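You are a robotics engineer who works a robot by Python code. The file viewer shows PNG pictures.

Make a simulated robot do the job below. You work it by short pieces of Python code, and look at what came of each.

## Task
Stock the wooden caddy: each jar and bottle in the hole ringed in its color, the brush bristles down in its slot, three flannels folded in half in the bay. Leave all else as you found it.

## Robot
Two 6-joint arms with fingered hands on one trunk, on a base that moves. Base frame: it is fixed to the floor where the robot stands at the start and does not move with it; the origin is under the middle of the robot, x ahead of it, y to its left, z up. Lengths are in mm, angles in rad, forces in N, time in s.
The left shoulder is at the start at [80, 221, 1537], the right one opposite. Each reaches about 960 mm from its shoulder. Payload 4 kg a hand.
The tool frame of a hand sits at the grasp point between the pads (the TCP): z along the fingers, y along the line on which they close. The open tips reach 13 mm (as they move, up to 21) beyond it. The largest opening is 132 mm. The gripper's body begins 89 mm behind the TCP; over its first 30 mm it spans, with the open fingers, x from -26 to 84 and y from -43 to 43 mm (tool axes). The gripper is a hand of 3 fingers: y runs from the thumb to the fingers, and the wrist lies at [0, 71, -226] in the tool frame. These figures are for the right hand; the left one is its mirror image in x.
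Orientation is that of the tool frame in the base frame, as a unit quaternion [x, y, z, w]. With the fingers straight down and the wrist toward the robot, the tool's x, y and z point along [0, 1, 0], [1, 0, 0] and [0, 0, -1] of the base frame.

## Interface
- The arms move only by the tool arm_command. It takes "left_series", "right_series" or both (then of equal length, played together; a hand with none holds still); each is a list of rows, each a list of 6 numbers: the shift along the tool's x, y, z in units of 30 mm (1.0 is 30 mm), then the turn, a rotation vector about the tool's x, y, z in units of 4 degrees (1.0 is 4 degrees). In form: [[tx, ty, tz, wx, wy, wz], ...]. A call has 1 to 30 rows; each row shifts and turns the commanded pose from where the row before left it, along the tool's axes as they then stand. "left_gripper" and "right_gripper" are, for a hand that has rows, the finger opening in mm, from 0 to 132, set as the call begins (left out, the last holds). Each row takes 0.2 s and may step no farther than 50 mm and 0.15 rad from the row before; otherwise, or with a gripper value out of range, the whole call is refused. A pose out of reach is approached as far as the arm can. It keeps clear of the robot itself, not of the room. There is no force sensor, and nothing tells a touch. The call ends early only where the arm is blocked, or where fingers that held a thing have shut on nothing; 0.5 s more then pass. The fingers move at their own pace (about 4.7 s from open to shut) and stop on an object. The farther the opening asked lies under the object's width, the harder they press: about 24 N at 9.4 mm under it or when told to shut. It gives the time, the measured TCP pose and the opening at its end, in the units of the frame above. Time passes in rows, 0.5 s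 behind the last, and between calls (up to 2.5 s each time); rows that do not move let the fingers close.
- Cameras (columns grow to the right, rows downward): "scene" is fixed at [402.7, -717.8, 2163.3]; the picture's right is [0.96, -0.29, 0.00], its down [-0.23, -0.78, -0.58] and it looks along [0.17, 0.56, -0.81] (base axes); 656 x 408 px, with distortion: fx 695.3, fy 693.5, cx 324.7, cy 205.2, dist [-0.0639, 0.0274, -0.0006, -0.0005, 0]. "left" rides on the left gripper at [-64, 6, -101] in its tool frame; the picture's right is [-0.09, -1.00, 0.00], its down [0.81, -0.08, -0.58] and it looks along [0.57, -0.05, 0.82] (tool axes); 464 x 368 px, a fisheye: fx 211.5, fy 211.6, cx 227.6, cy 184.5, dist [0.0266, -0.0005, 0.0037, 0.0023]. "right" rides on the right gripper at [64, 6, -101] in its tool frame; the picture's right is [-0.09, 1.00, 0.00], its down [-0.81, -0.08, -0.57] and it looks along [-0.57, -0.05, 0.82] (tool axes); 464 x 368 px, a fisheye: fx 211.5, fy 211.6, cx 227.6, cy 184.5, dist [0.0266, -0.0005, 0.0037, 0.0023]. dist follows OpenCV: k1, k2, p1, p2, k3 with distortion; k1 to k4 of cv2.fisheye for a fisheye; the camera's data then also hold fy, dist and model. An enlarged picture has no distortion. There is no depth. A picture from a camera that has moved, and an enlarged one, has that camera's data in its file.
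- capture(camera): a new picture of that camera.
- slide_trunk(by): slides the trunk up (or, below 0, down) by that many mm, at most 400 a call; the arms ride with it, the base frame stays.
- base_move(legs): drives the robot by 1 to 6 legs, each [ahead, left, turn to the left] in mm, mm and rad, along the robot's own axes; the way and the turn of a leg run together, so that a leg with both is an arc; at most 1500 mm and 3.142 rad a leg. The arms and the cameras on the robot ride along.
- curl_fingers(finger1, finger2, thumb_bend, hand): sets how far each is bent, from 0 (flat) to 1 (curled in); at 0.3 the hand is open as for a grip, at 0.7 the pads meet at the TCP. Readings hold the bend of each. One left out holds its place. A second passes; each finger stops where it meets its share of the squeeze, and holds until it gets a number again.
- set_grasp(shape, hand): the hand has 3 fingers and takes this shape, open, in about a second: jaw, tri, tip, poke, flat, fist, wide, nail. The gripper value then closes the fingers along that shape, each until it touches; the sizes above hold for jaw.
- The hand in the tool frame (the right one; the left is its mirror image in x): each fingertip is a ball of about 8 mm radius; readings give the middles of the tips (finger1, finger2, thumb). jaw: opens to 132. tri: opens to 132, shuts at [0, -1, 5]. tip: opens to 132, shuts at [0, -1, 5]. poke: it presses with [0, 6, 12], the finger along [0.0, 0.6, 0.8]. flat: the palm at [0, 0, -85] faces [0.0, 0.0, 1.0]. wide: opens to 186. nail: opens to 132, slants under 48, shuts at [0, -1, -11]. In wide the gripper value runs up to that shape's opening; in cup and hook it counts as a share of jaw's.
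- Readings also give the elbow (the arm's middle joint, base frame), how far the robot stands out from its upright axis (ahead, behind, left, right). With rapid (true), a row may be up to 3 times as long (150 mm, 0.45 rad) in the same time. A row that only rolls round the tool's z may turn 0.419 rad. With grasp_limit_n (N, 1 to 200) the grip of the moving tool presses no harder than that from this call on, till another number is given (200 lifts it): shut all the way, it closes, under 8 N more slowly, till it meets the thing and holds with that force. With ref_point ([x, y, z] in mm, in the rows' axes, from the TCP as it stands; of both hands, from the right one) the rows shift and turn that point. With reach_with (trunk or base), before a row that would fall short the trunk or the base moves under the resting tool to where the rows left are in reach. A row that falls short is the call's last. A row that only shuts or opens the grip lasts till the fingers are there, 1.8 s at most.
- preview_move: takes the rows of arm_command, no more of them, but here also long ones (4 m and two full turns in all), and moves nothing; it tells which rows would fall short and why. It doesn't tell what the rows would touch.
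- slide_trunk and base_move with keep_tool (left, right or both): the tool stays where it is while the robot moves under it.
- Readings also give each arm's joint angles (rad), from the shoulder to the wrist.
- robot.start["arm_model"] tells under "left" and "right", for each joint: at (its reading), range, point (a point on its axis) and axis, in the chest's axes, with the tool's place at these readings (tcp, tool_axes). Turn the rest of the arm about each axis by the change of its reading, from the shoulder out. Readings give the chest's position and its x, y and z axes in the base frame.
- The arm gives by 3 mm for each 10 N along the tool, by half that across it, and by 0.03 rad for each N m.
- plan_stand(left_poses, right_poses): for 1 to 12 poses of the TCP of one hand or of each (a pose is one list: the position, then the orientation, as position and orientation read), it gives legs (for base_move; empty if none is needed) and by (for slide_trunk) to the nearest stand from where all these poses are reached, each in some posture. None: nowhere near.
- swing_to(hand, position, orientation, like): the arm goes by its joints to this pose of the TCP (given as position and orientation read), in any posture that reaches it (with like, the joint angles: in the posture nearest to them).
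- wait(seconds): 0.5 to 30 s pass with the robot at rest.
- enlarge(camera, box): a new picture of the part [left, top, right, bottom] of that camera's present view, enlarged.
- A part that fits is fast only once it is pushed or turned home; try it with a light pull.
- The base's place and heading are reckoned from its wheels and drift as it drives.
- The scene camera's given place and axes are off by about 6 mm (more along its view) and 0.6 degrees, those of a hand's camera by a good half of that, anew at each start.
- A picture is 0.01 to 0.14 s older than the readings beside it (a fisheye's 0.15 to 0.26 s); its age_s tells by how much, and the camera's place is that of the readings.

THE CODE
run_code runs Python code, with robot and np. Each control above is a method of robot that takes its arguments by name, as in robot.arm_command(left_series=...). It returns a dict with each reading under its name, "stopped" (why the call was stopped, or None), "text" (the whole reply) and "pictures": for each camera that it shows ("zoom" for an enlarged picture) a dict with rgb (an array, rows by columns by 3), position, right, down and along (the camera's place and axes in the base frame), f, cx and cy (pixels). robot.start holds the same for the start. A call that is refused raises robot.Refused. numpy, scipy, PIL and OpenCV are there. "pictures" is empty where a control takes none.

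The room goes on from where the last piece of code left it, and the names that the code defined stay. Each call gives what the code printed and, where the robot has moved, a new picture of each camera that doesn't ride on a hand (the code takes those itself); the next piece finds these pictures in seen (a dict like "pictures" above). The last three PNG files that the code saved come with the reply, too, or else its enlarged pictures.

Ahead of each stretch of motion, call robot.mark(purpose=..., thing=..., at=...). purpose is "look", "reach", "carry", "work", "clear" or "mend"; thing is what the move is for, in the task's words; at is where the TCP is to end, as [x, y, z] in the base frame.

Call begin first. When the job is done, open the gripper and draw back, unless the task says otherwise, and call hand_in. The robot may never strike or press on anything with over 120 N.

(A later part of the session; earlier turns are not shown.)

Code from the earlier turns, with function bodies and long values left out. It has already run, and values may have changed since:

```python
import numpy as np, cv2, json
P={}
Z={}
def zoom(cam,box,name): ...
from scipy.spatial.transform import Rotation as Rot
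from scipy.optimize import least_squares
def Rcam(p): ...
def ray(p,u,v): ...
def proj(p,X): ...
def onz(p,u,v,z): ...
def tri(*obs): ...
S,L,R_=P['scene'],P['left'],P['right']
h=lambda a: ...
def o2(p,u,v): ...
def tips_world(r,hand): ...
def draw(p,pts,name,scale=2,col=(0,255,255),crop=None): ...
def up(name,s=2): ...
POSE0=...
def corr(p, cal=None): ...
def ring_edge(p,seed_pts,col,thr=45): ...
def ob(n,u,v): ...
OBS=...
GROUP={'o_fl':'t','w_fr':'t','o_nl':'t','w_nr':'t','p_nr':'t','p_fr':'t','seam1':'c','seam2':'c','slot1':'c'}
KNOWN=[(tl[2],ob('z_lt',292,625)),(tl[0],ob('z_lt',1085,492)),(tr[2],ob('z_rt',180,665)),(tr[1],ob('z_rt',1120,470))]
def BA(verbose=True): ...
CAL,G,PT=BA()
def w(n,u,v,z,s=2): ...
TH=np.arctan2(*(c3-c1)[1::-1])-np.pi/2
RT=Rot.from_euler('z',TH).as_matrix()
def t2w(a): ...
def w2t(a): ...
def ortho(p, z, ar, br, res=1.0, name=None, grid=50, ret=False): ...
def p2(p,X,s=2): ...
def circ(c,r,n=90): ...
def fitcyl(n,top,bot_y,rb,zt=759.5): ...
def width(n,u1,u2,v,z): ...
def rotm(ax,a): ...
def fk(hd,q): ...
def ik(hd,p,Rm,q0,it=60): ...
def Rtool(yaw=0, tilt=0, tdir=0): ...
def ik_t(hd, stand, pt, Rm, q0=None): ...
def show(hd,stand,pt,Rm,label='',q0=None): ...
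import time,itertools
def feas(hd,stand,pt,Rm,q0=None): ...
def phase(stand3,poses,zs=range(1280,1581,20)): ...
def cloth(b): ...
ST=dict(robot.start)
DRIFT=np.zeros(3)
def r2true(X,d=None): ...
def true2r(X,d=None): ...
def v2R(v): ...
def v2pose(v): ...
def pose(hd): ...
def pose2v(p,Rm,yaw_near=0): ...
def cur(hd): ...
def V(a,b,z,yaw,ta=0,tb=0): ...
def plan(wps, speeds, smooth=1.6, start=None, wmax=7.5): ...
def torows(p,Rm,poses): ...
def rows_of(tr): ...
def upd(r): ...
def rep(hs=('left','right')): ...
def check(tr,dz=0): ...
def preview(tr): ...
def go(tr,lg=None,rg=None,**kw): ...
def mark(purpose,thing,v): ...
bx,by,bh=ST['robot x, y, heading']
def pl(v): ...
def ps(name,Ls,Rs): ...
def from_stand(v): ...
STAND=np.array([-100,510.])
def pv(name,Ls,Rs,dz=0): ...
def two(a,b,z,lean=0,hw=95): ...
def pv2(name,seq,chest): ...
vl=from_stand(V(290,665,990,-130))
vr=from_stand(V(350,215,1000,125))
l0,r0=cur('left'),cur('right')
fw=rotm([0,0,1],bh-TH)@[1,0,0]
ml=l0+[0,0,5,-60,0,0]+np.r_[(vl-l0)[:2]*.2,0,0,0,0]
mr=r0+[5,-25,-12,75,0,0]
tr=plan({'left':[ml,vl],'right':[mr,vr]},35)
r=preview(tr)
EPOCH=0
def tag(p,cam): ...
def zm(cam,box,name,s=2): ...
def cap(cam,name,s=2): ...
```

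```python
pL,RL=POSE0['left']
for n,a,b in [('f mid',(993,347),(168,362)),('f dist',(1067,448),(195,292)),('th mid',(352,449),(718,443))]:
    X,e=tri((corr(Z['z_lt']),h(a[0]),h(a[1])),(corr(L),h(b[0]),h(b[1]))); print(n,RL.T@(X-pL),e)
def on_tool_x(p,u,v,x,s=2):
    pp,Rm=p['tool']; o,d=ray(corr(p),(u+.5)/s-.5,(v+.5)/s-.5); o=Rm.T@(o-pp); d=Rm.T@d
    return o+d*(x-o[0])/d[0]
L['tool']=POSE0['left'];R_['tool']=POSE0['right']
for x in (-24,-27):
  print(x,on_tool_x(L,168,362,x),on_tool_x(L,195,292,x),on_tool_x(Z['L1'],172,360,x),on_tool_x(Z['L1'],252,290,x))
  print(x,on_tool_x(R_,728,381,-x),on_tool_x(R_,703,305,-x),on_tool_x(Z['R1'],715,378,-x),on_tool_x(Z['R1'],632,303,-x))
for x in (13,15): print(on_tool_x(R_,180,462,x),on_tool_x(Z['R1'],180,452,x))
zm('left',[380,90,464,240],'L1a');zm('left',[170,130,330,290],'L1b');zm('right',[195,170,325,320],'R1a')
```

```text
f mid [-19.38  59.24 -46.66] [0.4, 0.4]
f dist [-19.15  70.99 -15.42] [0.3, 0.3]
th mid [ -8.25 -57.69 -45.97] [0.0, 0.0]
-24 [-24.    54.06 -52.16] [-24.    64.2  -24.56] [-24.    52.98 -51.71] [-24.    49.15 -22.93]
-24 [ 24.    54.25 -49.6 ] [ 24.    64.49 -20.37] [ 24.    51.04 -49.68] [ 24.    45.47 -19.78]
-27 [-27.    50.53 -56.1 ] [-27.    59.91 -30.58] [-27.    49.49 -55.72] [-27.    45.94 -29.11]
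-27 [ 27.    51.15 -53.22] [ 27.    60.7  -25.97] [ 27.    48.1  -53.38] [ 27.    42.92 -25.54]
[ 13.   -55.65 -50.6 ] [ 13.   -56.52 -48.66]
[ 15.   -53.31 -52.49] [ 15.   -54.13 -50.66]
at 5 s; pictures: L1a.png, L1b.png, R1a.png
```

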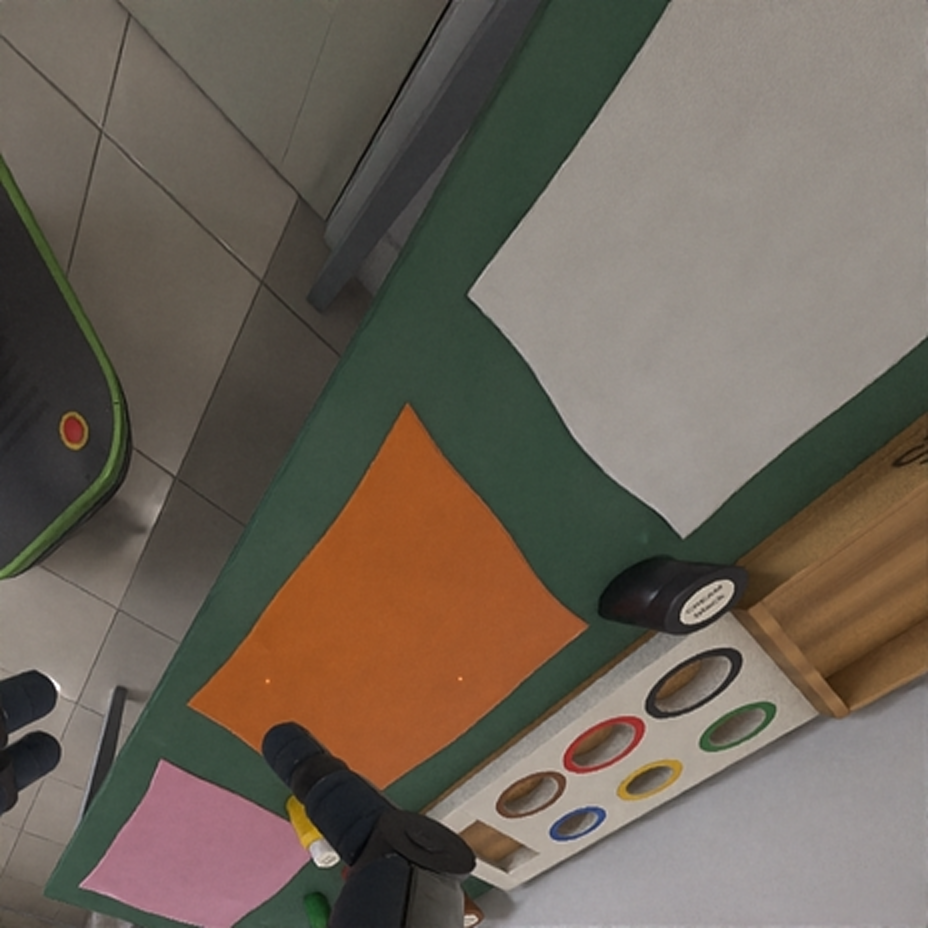

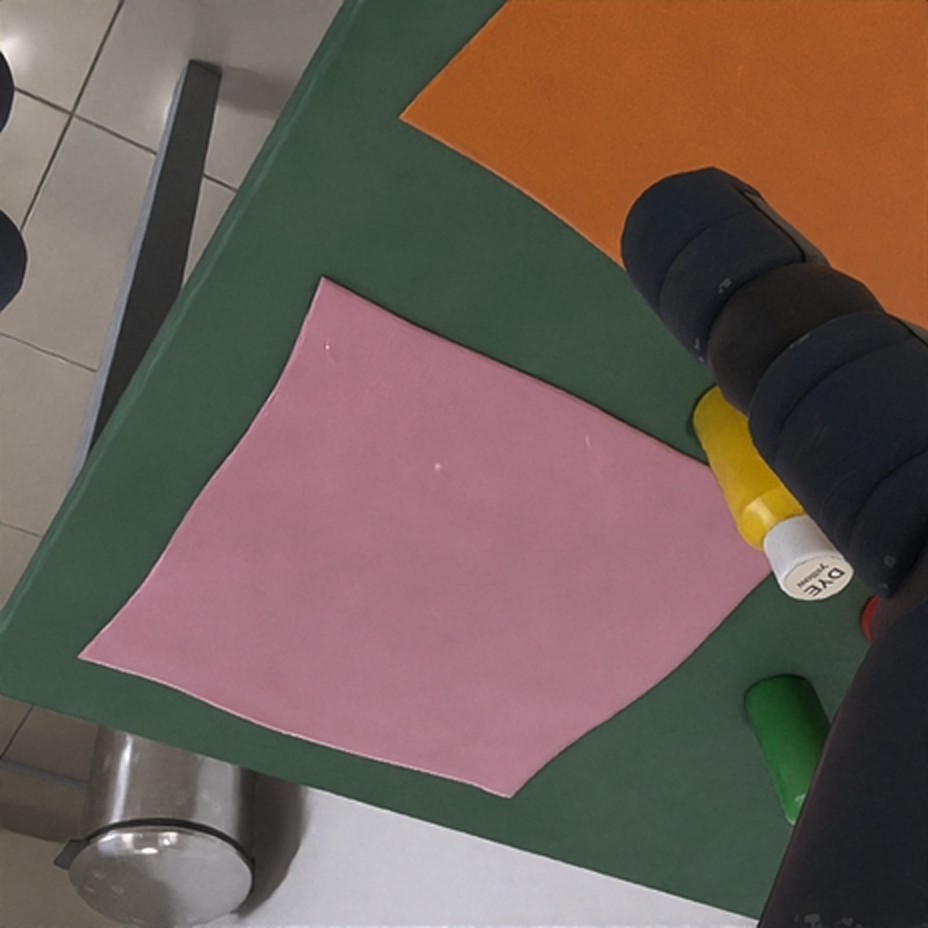

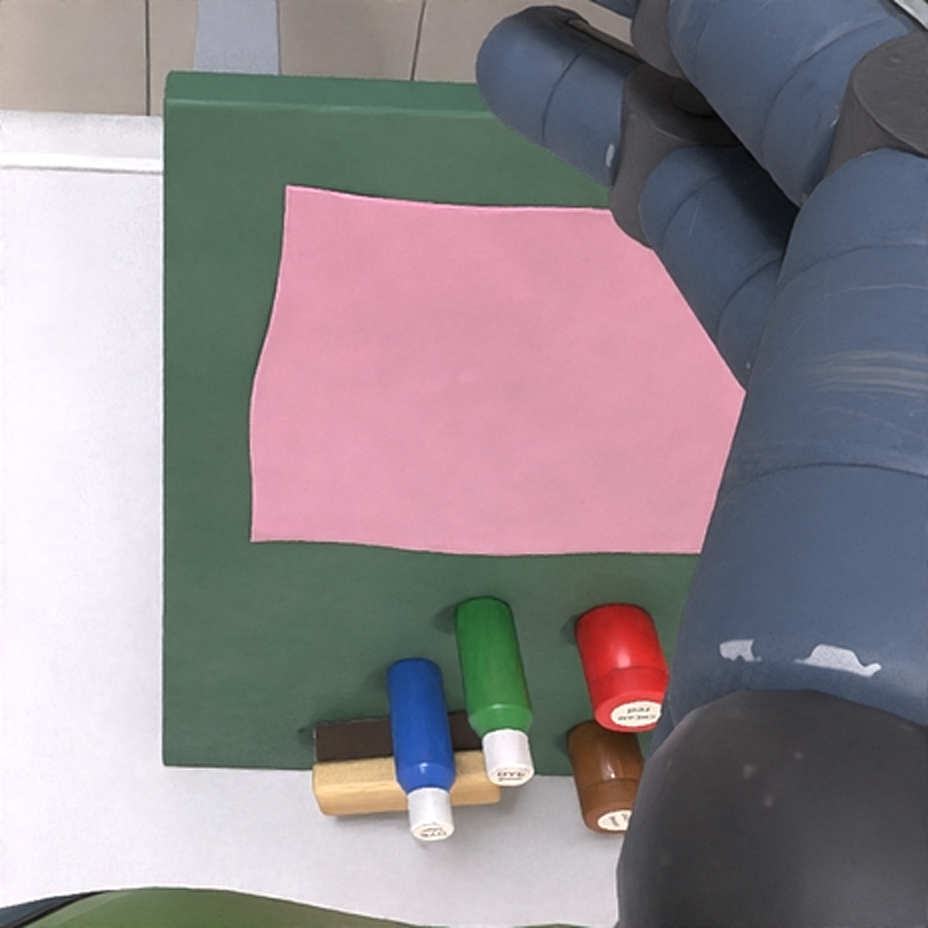

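```python
for p in list(Z.values())+list(P.values()): p.setdefault('ep',0)
DR={0:np.zeros(3)}
def corr(p,cal=None,dr=None):
    c=(cal or CAL)[p['cam']]
    Rc=Rcam(p); q=dict(p)
    pos=np.array(p['position'])+Rc.T@c[:3]
    Rn=Rot.from_rotvec(c[3:]).as_matrix()@Rc
    if p['cam']!='scene':
        d=(dr or DR)[p['ep']]; pos=r2true(pos,d); Rn=Rn@rotm([0,0,1],d[2]).T
    q['position']=pos; q['right'],q['down'],q['along']=Rn
    return q
from scipy.ndimage import map_coordinates,gaussian_filter1d
def ringfit(p,c,r,win=4,mode='out',thr=12,dbg=None):
    # c in table coords (a,b,z); edge of a circle of radius about r in the plane z
    pc=corr(p); c=np.array(c,float); im=p['rgb'].astype(float); H,W=im.shape[:2]
    th=np.linspace(0,2*np.pi,120,endpoint=False); inl=None
    for it,wn in enumerate((win,min(win,2.5),1.5)):
        rs=np.arange(r-wn,r+wn,.1)
        X=np.stack([c[0]+np.outer(np.cos(th),rs),c[1]+np.outer(np.sin(th),rs),np.full((len(th),len(rs)),c[2])],-1)
        q=proj(pc,t2w(X.reshape(-1,3))).reshape(len(th),len(rs),2)
        ok=((q>1)&(q<[W-2,H-2])).all((1,2))
        g=np.stack([map_coordinates(im[...,k],[q[...,1],q[...,0]],order=1,mode='nearest') for k in range(3)],-1).min(-1)
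        d=gaussian_filter1d(g,4,axis=1,order=1,mode='nearest')*(1 if mode=='out' else -1)
        k=d.argmax(1); ok&=(d.max(1)*10>thr*.5)&(k>1)&(k<len(rs)-2)
        if ok.sum()<25: return None
        E=np.stack([c[0]+np.cos(th)*rs[k],c[1]+np.sin(th)*rs[k]],1)[ok]
        s=least_squares(lambda x:np.append(np.linalg.norm(E-x[:2],axis=1)-x[2],(x[2]-r)*.3),[c[0],c[1],r],loss='cauchy',f_scale=.25)
        c[:2]=s.x[:2]; inl=(np.abs(s.fun[:-1])<.5).sum(); rr=s.x[2]
    uv=proj(pc,t2w(c))[0]
    return dict(c=c,r=rr,n=int(inl),uv=uv)
HOLE={'black':(420,629,33.7),'red':(420,555,33.7),'brown':(420,481,33.7),'green':(512.5,629,27.8),'yellow':(512.5,555,27.8),'blue':(512.5,481,27.8)}
def add_rings(name,which=None,add=True,minn=70,win=4):
    p=Z[name]
    for k in which or HOLE:
        c=w2t(PT['h_'+k]) if 'h_'+k in PT else (*HOLE[k][:2],786.1)
        f=ringfit(p,c,HOLE[k][2],win)
        if f and f['n']>=minn:
            print('  ',name,k,f['c'][:2],'d',f['c'][:2]-np.array(c)[:2],'r %.2f'%f['r'],f['n'])
            if add:
                OBS['h_'+k]=[o for o in OBS.get('h_'+k,[]) if o[0] is not p]+[(p,*f['uv'])]; GROUP['h_'+k]='c'
def BA(verbose=1):
    global CAL,DR,G,PT,DRIFT
    names=[n for n in OBS if len(OBS[n])>1]; groups=sorted(set(GROUP[n] for n in names if n in GROUP)); eps=[e for e in DR if e>0]
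    X0=[PT[n] if n in PT else tri(*[(corr(p),u,v) for p,u,v in OBS[n]])[0] for n in names]
    g0=[np.median([X0[names.index(n)][2] for n in names if GROUP.get(n)==g]) for g in groups]
    x0=np.concatenate([CAL['scene'],CAL['left'],CAL['right'],np.ravel([DR[e] for e in eps]),g0,np.ravel(X0)]); o1=18+3*len(eps); o2_=o1+len(groups)
    pics={}; allobs=[(i,o) for i,n in enumerate(names) for o in OBS[n]]+[(-1-j,o) for j,(X,o) in enumerate(KNOWN)]
    for i,(p,u,v) in allobs: pics.setdefault(id(p),p)
    dcam=[Rcam(p)@ray(p,u,v)[1] for i,(p,u,v) in allobs]
    def un(x):
        dr={0:np.zeros(3)}; dr.update({e:x[18+3*i:21+3*i] for i,e in enumerate(eps)})
        return {'scene':x[:6],'left':x[6:12],'right':x[12:18]},dr,x[o1:o2_],x[o2_:].reshape(-1,3)
    def res(x):
        cal,dr,g,X=un(x); r=list(cal['scene']/np.array([4,4,9,.007,.007,.007]))
        for c in ['left','right']: r+=list(cal[c]/np.array([2.2,2.2,3.5,.004,.004,.004]))
        for e in eps: r+=list(dr[e]/[30,30,.05])
        C={k:corr(p,cal,dr) for k,p in pics.items()}; RC={k:Rcam(c) for k,c in C.items()}
        for (i,(p,u,v)),dc in zip(allobs,dcam):
            o=C[id(p)]['position']; d=RC[id(p)].T@dc; d/=np.linalg.norm(d)
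            Xn=X[i] if i>=0 else r2true(KNOWN[-1-i][0],dr[p['ep']])
            e=(Xn-o)-d*((Xn-o)@d); sg=1.5 if i<0 else .3 if p['cam']=='scene' else .5+np.linalg.norm(Xn-o)*.001
            r+=list(e/sg)
        for n,Xn in zip(names,X):
            if n in GROUP: r.append((Xn[2]-g[groups.index(GROUP[n])])/(0.7 if GROUP[n]=='t' else .2))
        return np.array(r)
    s=least_squares(res,x0,x_scale='jac',max_nfev=12)
    CAL,DR,g,X=un(s.x); G=dict(zip(groups,g)); PT=dict(zip(names,X)); DRIFT=DR[EPOCH]
    sd=np.sqrt(np.diag(np.linalg.inv(s.jac.T@s.jac)))
    print('cost %.1f'%s.cost,'obs',len(allobs))
    for i,c in enumerate(CAL): print(c,CAL[c][:3],np.degrees(CAL[c][3:]),'sd',sd[6*i:6*i+3])
    for e in eps: print('drift',e,DR[e][:2],np.degrees(DR[e][2]).round(2))
    print(groups,g,sd[o1:o2_])
    for n in names:
        es=[]
        for p,u,v in OBS[n]:
            o,d=ray(corr(p),u,v); e=(PT[n]-o)-d*((PT[n]-o)@d); es.append(round(float(np.linalg.norm(e)),1))
        if verbose>1 or max(es)>1.3 or (verbose and n[:2] in('h_','t_')): print(n,w2t(PT[n]),es)
add_rings('s1_holes'); add_rings('l5'); add_rings('L1a')
OBS['o_fl'].append(ob('L1a',588,626)); OBS['o_nl'].append(ob('L1a',407,403)); OBS['w_nr'].append(ob('L1a',467,295)); OBS['w_fr'].append(ob('L1a',683,539))
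OBS['p_nr']+= [ob('L1b',78,657),ob('R1a',287,185)]; OBS['p_fr']+=[ob('L1b',511,797),ob('R1a',251,541)]
OBS['blacktop'].append(ob('L1a',706,602))
OBS['t_green']=[ob('s_a',583,383),ob('R1a',511,774)]; OBS['t_blue']=[ob('s_a',990,253),ob('R1a',433,831)]
OBS['t_yellow']=[(Z['z_yel'],314,132),ob('L1b',818,578)]
for n in('t_green','t_blue','t_yellow'): GROUP[n]='b'
t0=time.time();BA(2);print(time.time()-t0)
```

```text
s1_holes black [419.7  628.99] d [-0.3  -0.01] r 33.90 120
   s1_holes red [419.85 554.97] d [-0.15 -0.03] r 33.92 120
   s1_holes brown [420.06 481.02] d [0.06 0.02] r 33.92 120
   s1_holes green [512.58 629.21] d [0.08 0.21] r 27.94 120
   s1_holes yellow [512.66 555.16] d [0.16 0.16] r 28.01 120
   s1_holes blue [512.94 481.24] d [0.44 0.24] r 27.85 120
   l5 red [420.74 554.03] d [ 0.74 -0.97] r 33.95 120
   l5 brown [421.1  480.06] d [ 1.1  -0.94] r 34.01 120
   l5 yellow [513.61 554.56] d [ 1.11 -0.44] r 28.14 119
   l5 blue [514.08 480.61] d [ 1.58 -0.39] r 28.00 120
   L1a black [419.94 629.44] d [-0.06  0.44] r 33.96 108
   L1a red [420.24 555.01] d [0.24 0.01] r 34.10 98
   L1a brown [420.8 480.6] d [ 0.8 -0.4] r 34.05 102
   L1a green [513.41 629.91] d [0.91 0.91] r 28.02 105
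   L1a yellow [513.72 555.42] d [1.22 0.42] r 28.17 102
   L1a blue [514.27 481.36] d [1.77 0.36] r 27.86 101
cost 10.7 obs 57
scene [ 1.22  0.26 -0.71] [ 0.55  0.01 -0.42] sd [2.86 2.85 2.9 ]
left [-0.28  3.66 -2.73] [-0.2   0.02  0.05] sd [0.66 0.87 1.17]
right [ 2.56 -1.02 -2.68] [-0.2  -0.26  0.09] sd [1.16 1.27 1.5 ]
['b', 'c', 't'] [848.36 786.34 760.06] [1.53 1.43 1.44]
o_fl [311.49 621.46 759.96] [0.1, 0.2, 0.8]
w_fr [304.97 692.57 759.97] [0.1, 0.4, 0.8]
o_nl [ 49.23 641.35 760.09] [0.1, 0.2, 0.6]
w_nr [ 42.02 690.15 760.09] [0.1, 0.2, 0.4]
p_nr [ 43.01  52.71 760.01] [0.1, 0.1, 0.1, 0.5]
p_fr [306.11  51.26 760.24] [0.1, 0.3, 0.3, 0.4]
seam1 [366.79 429.23 786.33] [0.1, 0.6]
seam2 [366.82 385.22 786.31] [0.0, 0.5]
slot1 [402.35 429.05 786.32] [0.0, 0.4]
baycor [366.58 683.   795.18] [0.0, 0.1]
blacktop [313.12 654.69 809.91] [0.0, 0.3, 0.4]
h_black [419.53 628.98 786.34] [0.0, 0.1]
h_red [419.74 554.81 786.36] [0.1, 0.4, 0.1]
h_brown [420.04 480.79 786.36] [0.1, 0.4, 0.3]
h_green [512.54 629.26 786.34] [0.0, 0.2]
h_yellow [512.68 555.09 786.34] [0.0, 0.2, 0.0]
h_blue [513.07 481.13 786.34] [0.0, 0.2, 0.2]
t_green [375.69 195.43 848.36] [0.0, 0.2]
t_blue [449.82 164.41 848.37] [0.0, 0.5]
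t_yellow [223.55 334.59 848.36] [0.0, 0.5]
0.45905113220214844
at 5 s; pictures: none, as the robot has not moved
```

```python
bx,by,bh=ST['robot x, y, heading']
goal=t2w([*STAND,0]); dth=TH-bh
d=rotm([0,0,1],-bh)@(goal-[bx,by,0])
v=rotm([0,0,1],-dth/2)@d/(np.sin(dth/2)/(dth/2))
print(v,dth)
mark('reach','black jar and green bottle',V(350,215,1000,125))
r=upd(robot.base_move(legs=[[float(v[0]),float(v[1]),float(dth)]]))
bx,by,bh=ST['robot x, y, heading']; print(w2t([bx,by,0]),np.degrees(bh-TH))
YAW={'left':-130,'right':125}; rep()
EPOCH=1; DR[1]=np.zeros(3)
cap('left','L2'); cap('right','R2')
```

```text
[341.22 103.99   0.  ] 0.46546991223215095
[-85.59 513.97   0.  ] 0.3168506894346744
left [ 299.7  662.5  991.4 -130.3    0.2    0.3] grip 73.9 q [-0.45 -0.24  2.07 -0.68 -1.62 -1.93] tips [[-12.2, 44.4, 4.7], [11.7, 44.2, 5.4], [-0.4, -46.0, 4.3]]
right [ 356.2  212.  1001.2  124.6    0.1    0. ] grip 62.2 q [ 0.07 -0.14  2.02 -0.53 -1.42 -2.29] tips [[11.3, 38.1, 5.4], [-12.1, 38.4, 6.0], [0.3, -39.9, 4.1]]
chest z 1537.2 t 8.8
at 9 s; pictures: scene, L2.png, R2.png
```

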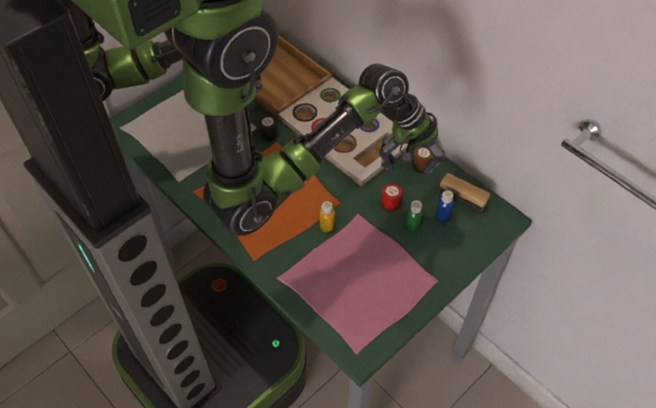

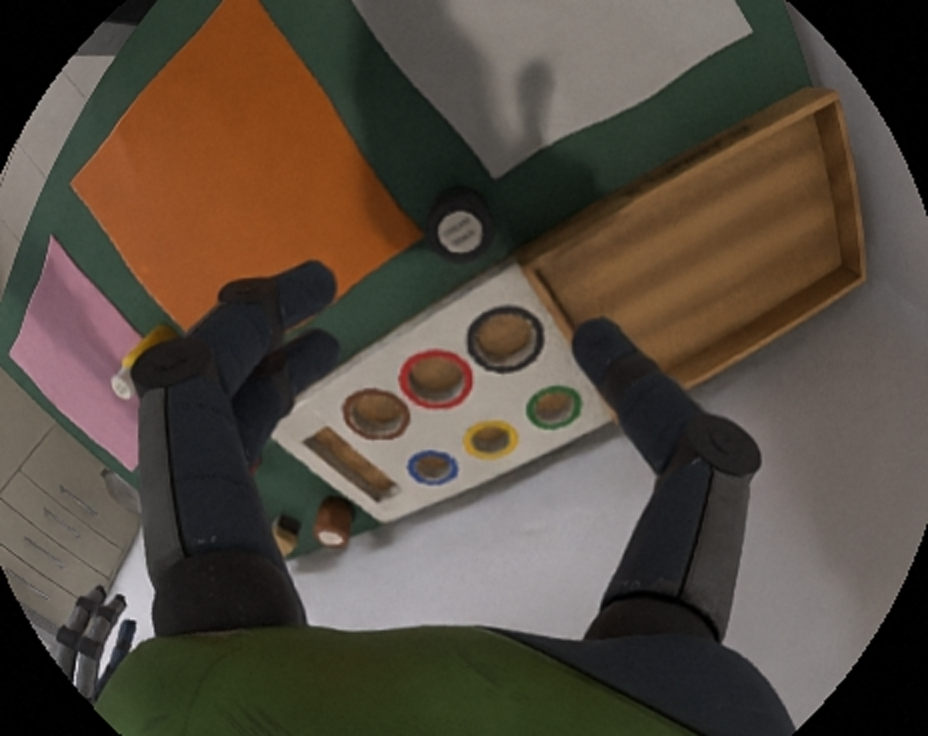

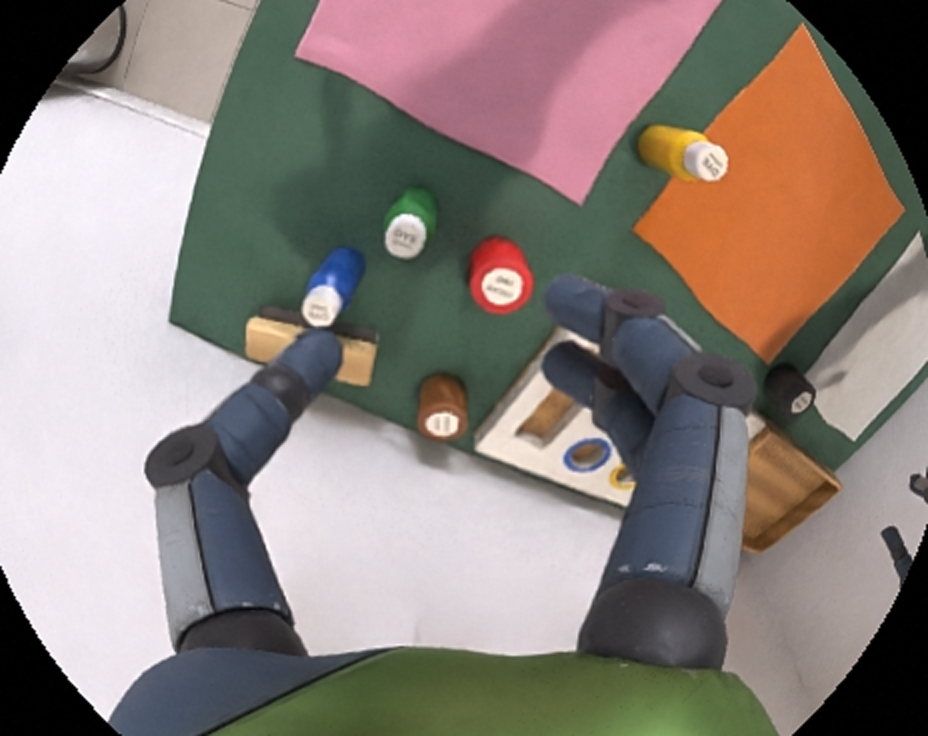

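```python
def zat(cam,pts_t,name,pad=12,s=2):
    # enlarge the part of the present view that holds these table points
    p=cap(cam,'_tmp',0); q=proj(corr(p),t2w(np.atleast_2d(pts_t))); H,W=p['rgb'].shape[:2]
    lo=np.maximum(q.min(0)-pad,0); hi=np.minimum(q.max(0)+pad,[W,H])
    return zm(cam,[lo[0],lo[1],hi[0],hi[1]],name,s)
HP=[(a,b,786) for a,b,r in HOLE.values()]
zat('left',HP,'L2h',25,0); zat('left',[(313,654,810),(311,621,760),(305,692,760)],'L2k',18)
zat('right',[(376,195,848),(450,164,848),(384,277,811),(527,304,811),(527,166,798)],'R2a',25)
zat('right',[(223,334,848),(311,621,760),(49,641,760),(303,313,760)],'R2b',12)
zat('right',[(513,481,786),(527,408,786)],'R2h',20,0)
add_rings('L2h',add=False,win=8); add_rings('R2h',['blue'],add=False,win=8)
```

```text
L2h black [426.65 627.34] d [ 7.12 -1.63] r 34.08 120
   L2h red [426.83 553.17] d [ 7.1  -1.64] r 34.07 120
   L2h brown [426.98 479.08] d [ 6.93 -1.71] r 34.07 120
   L2h green [520.   627.68] d [ 7.46 -1.59] r 28.13 120
   L2h yellow [520.05 553.54] d [ 7.37 -1.55] r 28.17 120
   L2h blue [520.24 479.36] d [ 7.17 -1.77] r 28.04 120
   R2h blue [520.52 481.2 ] d [7.46 0.06] r 28.08 120
at 9 s; pictures: L2k.png, R2a.png, R2b.png
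```

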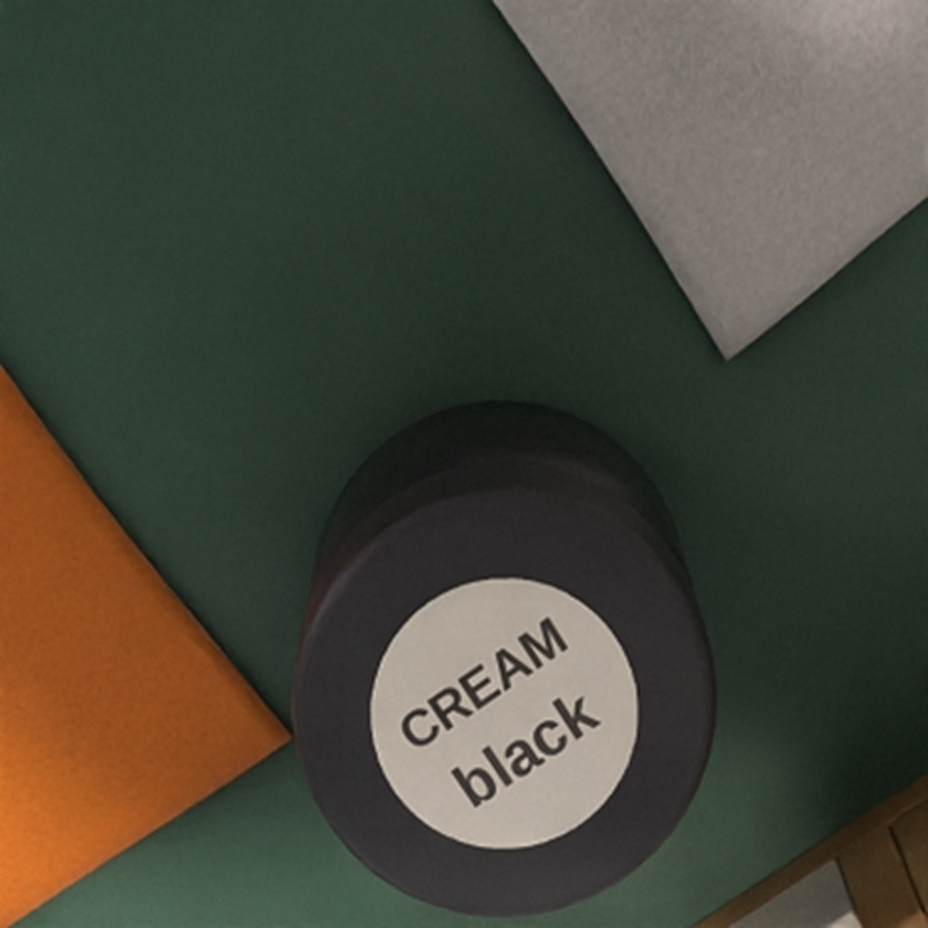

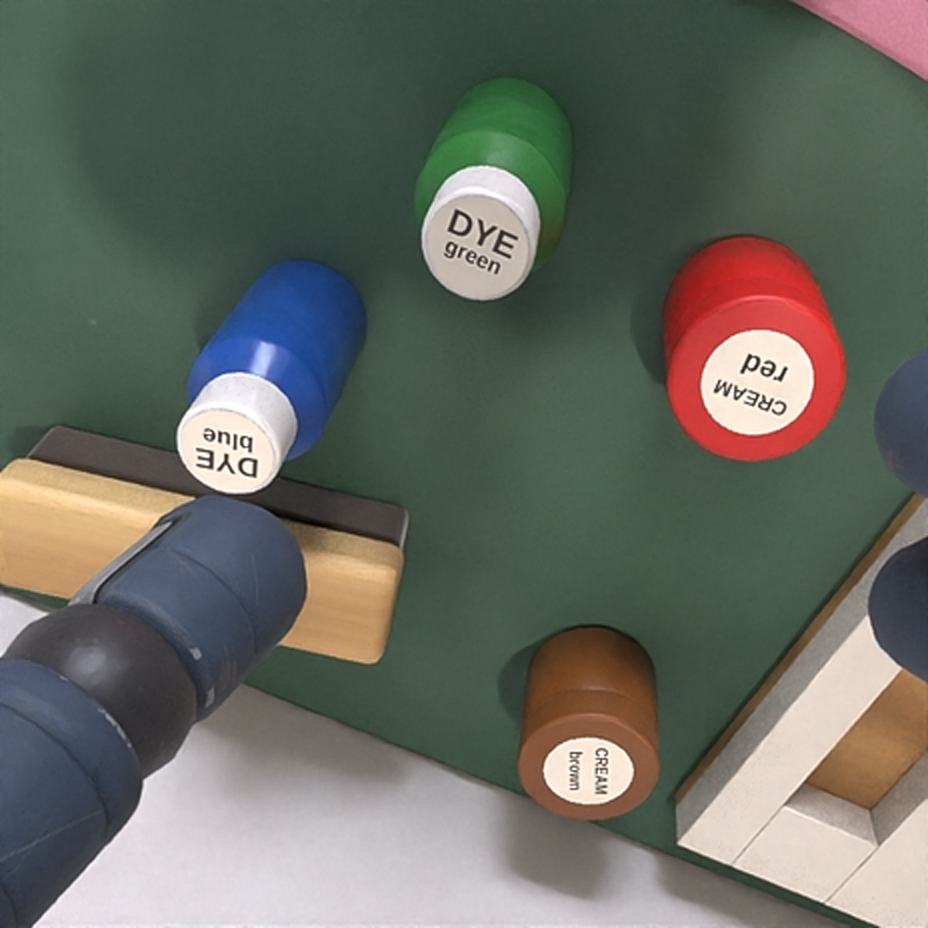

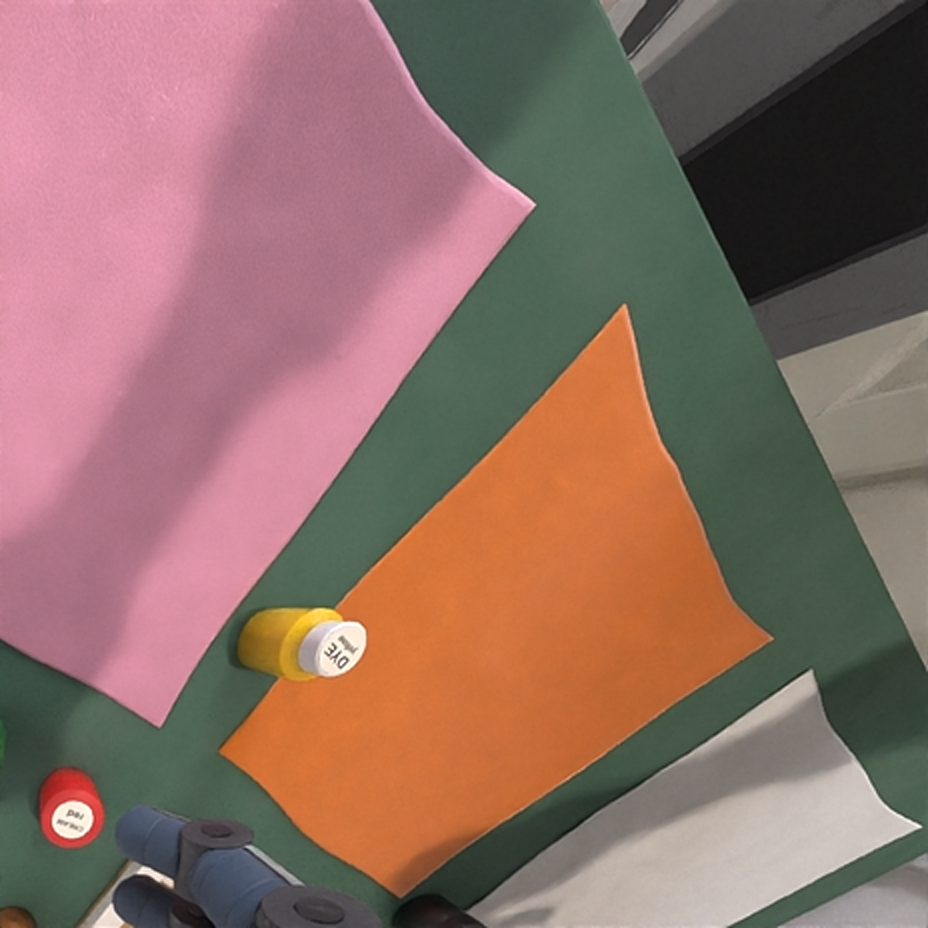

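```python
DR[1]=np.array([*(RT@[-7,1.5,0])[:2],0]); DRIFT=DR[1]
add_rings('L2h'); add_rings('R2h',['blue'])
OBS['t_black']=OBS.pop('blacktop'); PT['t_black']=PT.pop('blacktop')
def add_label(name,k,c=None,r=15,add=True,win=4):
    c=w2t(PT['t_'+k]) if c is None else c
    f=ringfit(Z[name],c,r,win,mode='in')
    if f:
        print('  ',name,k,f['c'],'r %.2f'%f['r'],f['n'])
        if add and f['n']>70: OBS['t_'+k]=[o for o in OBS.get('t_'+k,[]) if o[0] is not Z[name]]+[(Z[name],*f['uv'])]
    return f
add_label('L2k','black'); add_label('s1_k','black')
add_label('R2a','red',(384.5,277.5,810)); add_label('s_a','red',(384.5,277.5,810)); add_label('R2a','brown',(528.5,305,810)); add_label('s_b','brown',(528.5,305,810))
for n in('t_black','t_red','t_brown'): GROUP[n]='j'
OBS['o_fl']+=[ob('L2k',293,738),ob('R2b',402,898)]; OBS['w_fr']+=[ob('L2k',727,362)]
OBS['o_nl']+=[ob('R2b',774,638)]; OBS['w_nr']+=[ob('R2b',812,669)]
OBS['o_nr']=[ob('R2b',626,304),ob('L1b',400,118)]; OBS['p_nl']=[ob('R2b',536,205),ob('L1b',322,277)]
OBS['o_fr']=[ob('R2b',218,750),ob('s_o',1042,433)]; OBS['p_fl']=[ob('R2b',162,728),ob('s_o',1142,491)]
OBS['w_nl']=[ob('R2b',923,827),ob('s_w',214,368)]
for n in('o_nr','p_nl','o_fr','p_fl','w_nl'): GROUP[n]='t'
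OBS['t_green'].append(ob('R2a',480,243)); OBS['t_blue'].append(ob('R2a',229,450)); OBS['t_yellow'].append(ob('R2b',340,649))
BA(2)
```

```text
L2h black [419.65 628.84] d [ 0.12 -0.13] r 34.08 120
   L2h red [419.83 554.67] d [ 0.1  -0.14] r 34.07 120
   L2h brown [419.98 480.58] d [-0.07 -0.21] r 34.07 120
   L2h green [513.   629.18] d [ 0.46 -0.09] r 28.13 120
   L2h yellow [513.05 555.04] d [ 0.37 -0.05] r 28.17 120
   L2h blue [513.24 480.86] d [ 0.17 -0.27] r 28.03 120
   R2h blue [513.52 482.7 ] d [0.46 1.56] r 28.08 120
   L2k black [312.81 654.72 809.91] r 15.09 120
   s1_k black [313.   655.35 809.91] r 15.08 120
   R2a red [384.88 278.61 810.  ] r 15.04 120
   s_a red [384.97 278.06 810.  ] r 15.07 120
   R2a brown [529.63 306.12 810.  ] r 15.04 120
   s_b brown [529.49 305.29 810.  ] r 15.08 120
cost 16.7 obs 88
scene [ 2.36  0.55 -0.6 ] [ 0.54  0.05 -0.42] sd [2.57 2.63 2.33]
left [ 0.04  3.69 -2.91] [-0.22  0.06  0.04] sd [0.56 0.82 1.08]
right [ 2.93 -0.68 -2.83] [-0.25 -0.18  0.13] sd [0.78 0.99 1.22]
drift 1 [-6.64 -2.61] 0.05
['b', 'c', 'j', 't'] [848.08 786.8  810.92 760.11] [1.39 1.32 1.48 1.3 ]
o_fl [311.07 621.42 760.22] [0.1, 0.2, 0.7, 0.4, 1.6]
w_fr [304.91 692.82 759.85] [0.2, 0.2, 0.9, 0.5]
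o_nl [ 49.04 641.36 760.21] [0.1, 0.3, 0.2, 0.5]
w_nr [ 41.89 690.26 760.15] [0.1, 0.2, 0.6, 0.4]
p_nr [ 42.96  52.66 760.01] [0.1, 0.1, 0.2, 0.6]
p_fr [305.96  51.28 760.23] [0.1, 0.3, 0.2, 0.3]
seam1 [366.35 429.04 786.78] [0.1, 0.7]
seam2 [366.39 385.04 786.77] [0.0, 0.6]
slot1 [401.89 428.86 786.78] [0.0, 0.5]
baycor [366.09 682.71 795.71] [0.0, 0.0]
h_black [419.01 628.7  786.81] [0.0, 0.2, 0.3]
h_red [419.23 554.58 786.82] [0.1, 0.4, 0.3, 0.3]
h_brown [419.54 480.58 786.82] [0.1, 0.4, 0.2, 0.3]
h_green [511.99 629.02 786.81] [0.0, 0.3, 0.3]
h_yellow [512.13 554.88 786.8 ] [0.0, 0.1, 0.3, 0.2]
h_blue [512.53 480.94 786.81] [0.0, 0.2, 0.5, 0.3, 0.4]
t_green [375.58 195.46 848.09] [0.1, 0.5, 0.5]
t_blue [449.82 164.48 848.09] [0.1, 0.4, 0.2]
t_yellow [223.63 334.62 848.06] [0.1, 0.6, 0.8]
t_black [312.34 654.33 810.92] [0.2, 0.5, 0.5, 0.1, 0.3]
t_red [384.31 277.57 810.92] [0.4, 0.1]
t_brown [528.66 304.85 810.92] [0.3, 0.0]
o_nr [ 33.35 381.95 760.02] [0.4, 0.3]
p_nl [ 41.1  311.97 760.14] [0.4, 0.4]
o_fr [294.04 361.14 760.06] [0.3, 0.0]
p_fl [303.63 311.11 760.15] [0.8, 0.1]
w_nl [ 35.9  950.7  760.21] [0.5, 0.0]
at 9 s; pictures: none, as the robot has not moved
```

```python
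def T(k): return w2t(PT[k])
g=V(*T('t_black')[:2],805.5,-130)
mark('reach','black jar',g)
upd(robot.slide_trunk(by=-90)); rep()
zat('left',HP,'L3h',25,0); add_rings('L3h'); zat('left',[T('t_black')],'L3k',30,0); add_label('L3k','black')
zat('right',[T('t_green'),T('t_red'),T('t_blue')],'R3a',30); add_label('R3a','red')
BA(0)
g=V(*T('t_black')[:2],805.5,-130)
tr=plan({'left':[g+[0,0,35,0,0,0],g]},[25,15]); check(tr)
go(tr); rep(['left']); cap('left','L4')
```

```text
left [ 293.2  663.8  902.  -130.2    0.1    0.2] grip 73.9 q [-0.45 -0.24  2.08 -0.68 -1.62 -1.93] tips [[-12.2, 44.4, 4.7], [11.7, 44.2, 5.4], [-0.4, -46.0, 4.3]]
right [350.1 213.3 911.6 124.7   0.1   0. ] grip 62.2 q [ 0.07 -0.14  2.02 -0.53 -1.42 -2.29] tips [[11.3, 38.1, 5.4], [-12.1, 38.4, 6.0], [0.3, -39.9, 4.1]]
chest z 1447.1 t 10.4
   L3h black [419.51 629.31] d [0.5  0.61] r 33.72 120
   L3h red [419.78 555.85] d [0.55 1.27] r 33.76 120
   L3h brown [420.05 482.39] d [0.52 1.8 ] r 33.77 120
   L3h green [511.75 629.79] d [-0.25  0.77] r 27.83 120
   L3h yellow [511.9  556.41] d [-0.24  1.52] r 27.91 120
   L3h blue [512.27 482.9 ] d [-0.26  1.96] r 27.76 119
   L3k black [313.65 655.05 810.92] r 14.90 120
   R3a red [385.98 277.72 810.92] r 14.95 120
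cost 23.0 obs 96
scene [ 2.27  0.45 -0.51] [ 0.55  0.05 -0.44] sd [2.55 2.59 2.29]
left [-0.22  3.56 -2.89] [-0.18  0.03  0.03] sd [0.54 0.8  1.07]
right [ 3.03 -0.72 -2.79] [-0.23 -0.17  0.12] sd [0.76 0.96 1.21]
drift 1 [-6.76 -2.88] 0.03
['b', 'c', 'j', 't'] [848.34 786.54 810.67 760.25] [1.38 1.3  1.38 1.29]
o_fl [311.08 621.23 760.37] [0.1, 0.3, 0.7, 0.3, 1.6]
 check left rows 7 err 0.0 margin (np.float64(0.41), 4, 0) end q [-0.44 -0.18  1.74 -0.68 -1.4  -1.77] wrist max a 267 b 753 elbow min z 1072
  miss left [-0.4 -0.9 -1.  -0.2  0.   0.3]
left [ 312.2  653.5  804.5 -130.2    0.     0.3] grip 73.9 q [-0.45 -0.18  1.74 -0.69 -1.4  -1.76] tips [[-12.2, 44.4, 4.7], [11.7, 44.2, 5.4], [-0.4, -46.0, 4.3]]
chest z 1447.2 t 12.2
at 12 s; pictures: scene, R3a.png, L4.png
```

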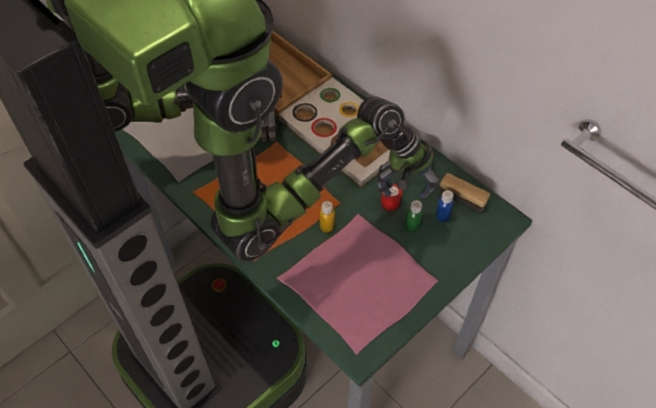

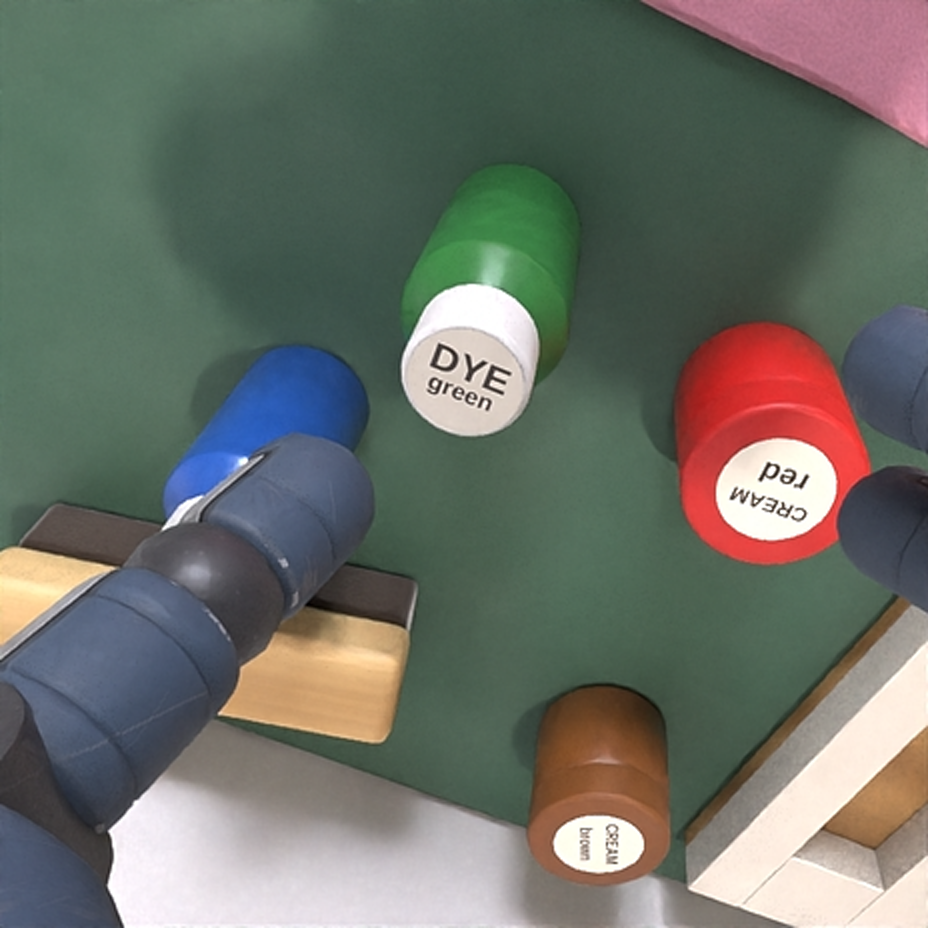

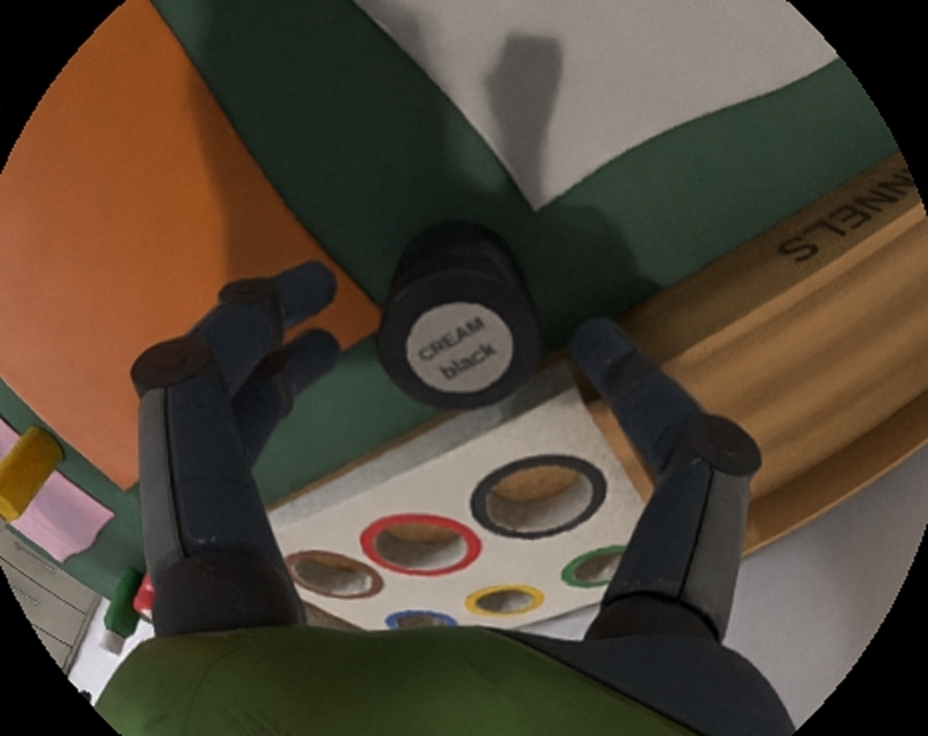

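```python
zat('left',[T('t_black')],'L4k',50,0); add_label('L4k','black'); zat('left',[T('h_black'),T('h_red')],'L4h',40,0); add_rings('L4h',['black','red','yellow'])
OBS['t_green'].append(ob('R3a',467,381))
BA(0)
def hold(hd,n=1,grip=None,lim=None):
    kw={hd+'_series':[[0]*6]*n}
    if grip is not None: kw[hd+'_gripper']=grip
    if lim: kw['grasp_limit_n']=lim
    return upd(robot.arm_command(**kw))
r=hold('left',1,0,12); rep(['left'])
def intool(name,X_t):
    pp,Rm=Z[name]['tool']; return Rm.T@(true2r(t2w(X_t))-pp)
zat('left',[T('t_black')],'L5k',60); f=add_label('L5k','black',add=False); print('in tool',intool('L5k',f['c']))
```

```text
L4k black [312.68 654.63 810.68] r 14.69 120
   L4h black [417.8  629.03] d [-1.46  0.33] r 33.47 120
   L4h red [418.01 556.34] d [-1.49  1.72] r 33.52 120
   L4h yellow [509.44 556.71] d [-2.96  1.8 ] r 27.80 120
cost 26.7 obs 101
scene [ 2.18 -0.17 -0.95] [ 0.57  0.04 -0.44] sd [2.53 2.58 2.25]
left [-0.21  3.65 -2.81] [-0.2   0.02  0.04] sd [0.5  0.78 1.06]
right [ 2.91 -1.09 -2.75] [-0.21 -0.17  0.11] sd [0.74 0.93 1.21]
drift 1 [-6.67 -2.77] 0.03
['b', 'c', 'j', 't'] [848.19 786.18 810.46 760.07] [1.37 1.28 1.33 1.28]
o_fl [311.22 621.29 760.18] [0.1, 0.3, 0.6, 0.2, 1.6]
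left [ 312.3  653.7  804.4 -130.2    0.     0.3] grip 40.6 q [-0.45 -0.18  1.74 -0.69 -1.4  -1.76] tips [[-12.2, 29.2, 5.0], [12.5, 26.7, 4.8], [0.6, -29.2, 3.6]]
chest z 1447.2 t 14.2
   L5k black [312.28 651.92 810.47] r 15.09 120
in tool [ 1.13  1.36 -6.07]
at 14 s; pictures: scene, L5k.png
```

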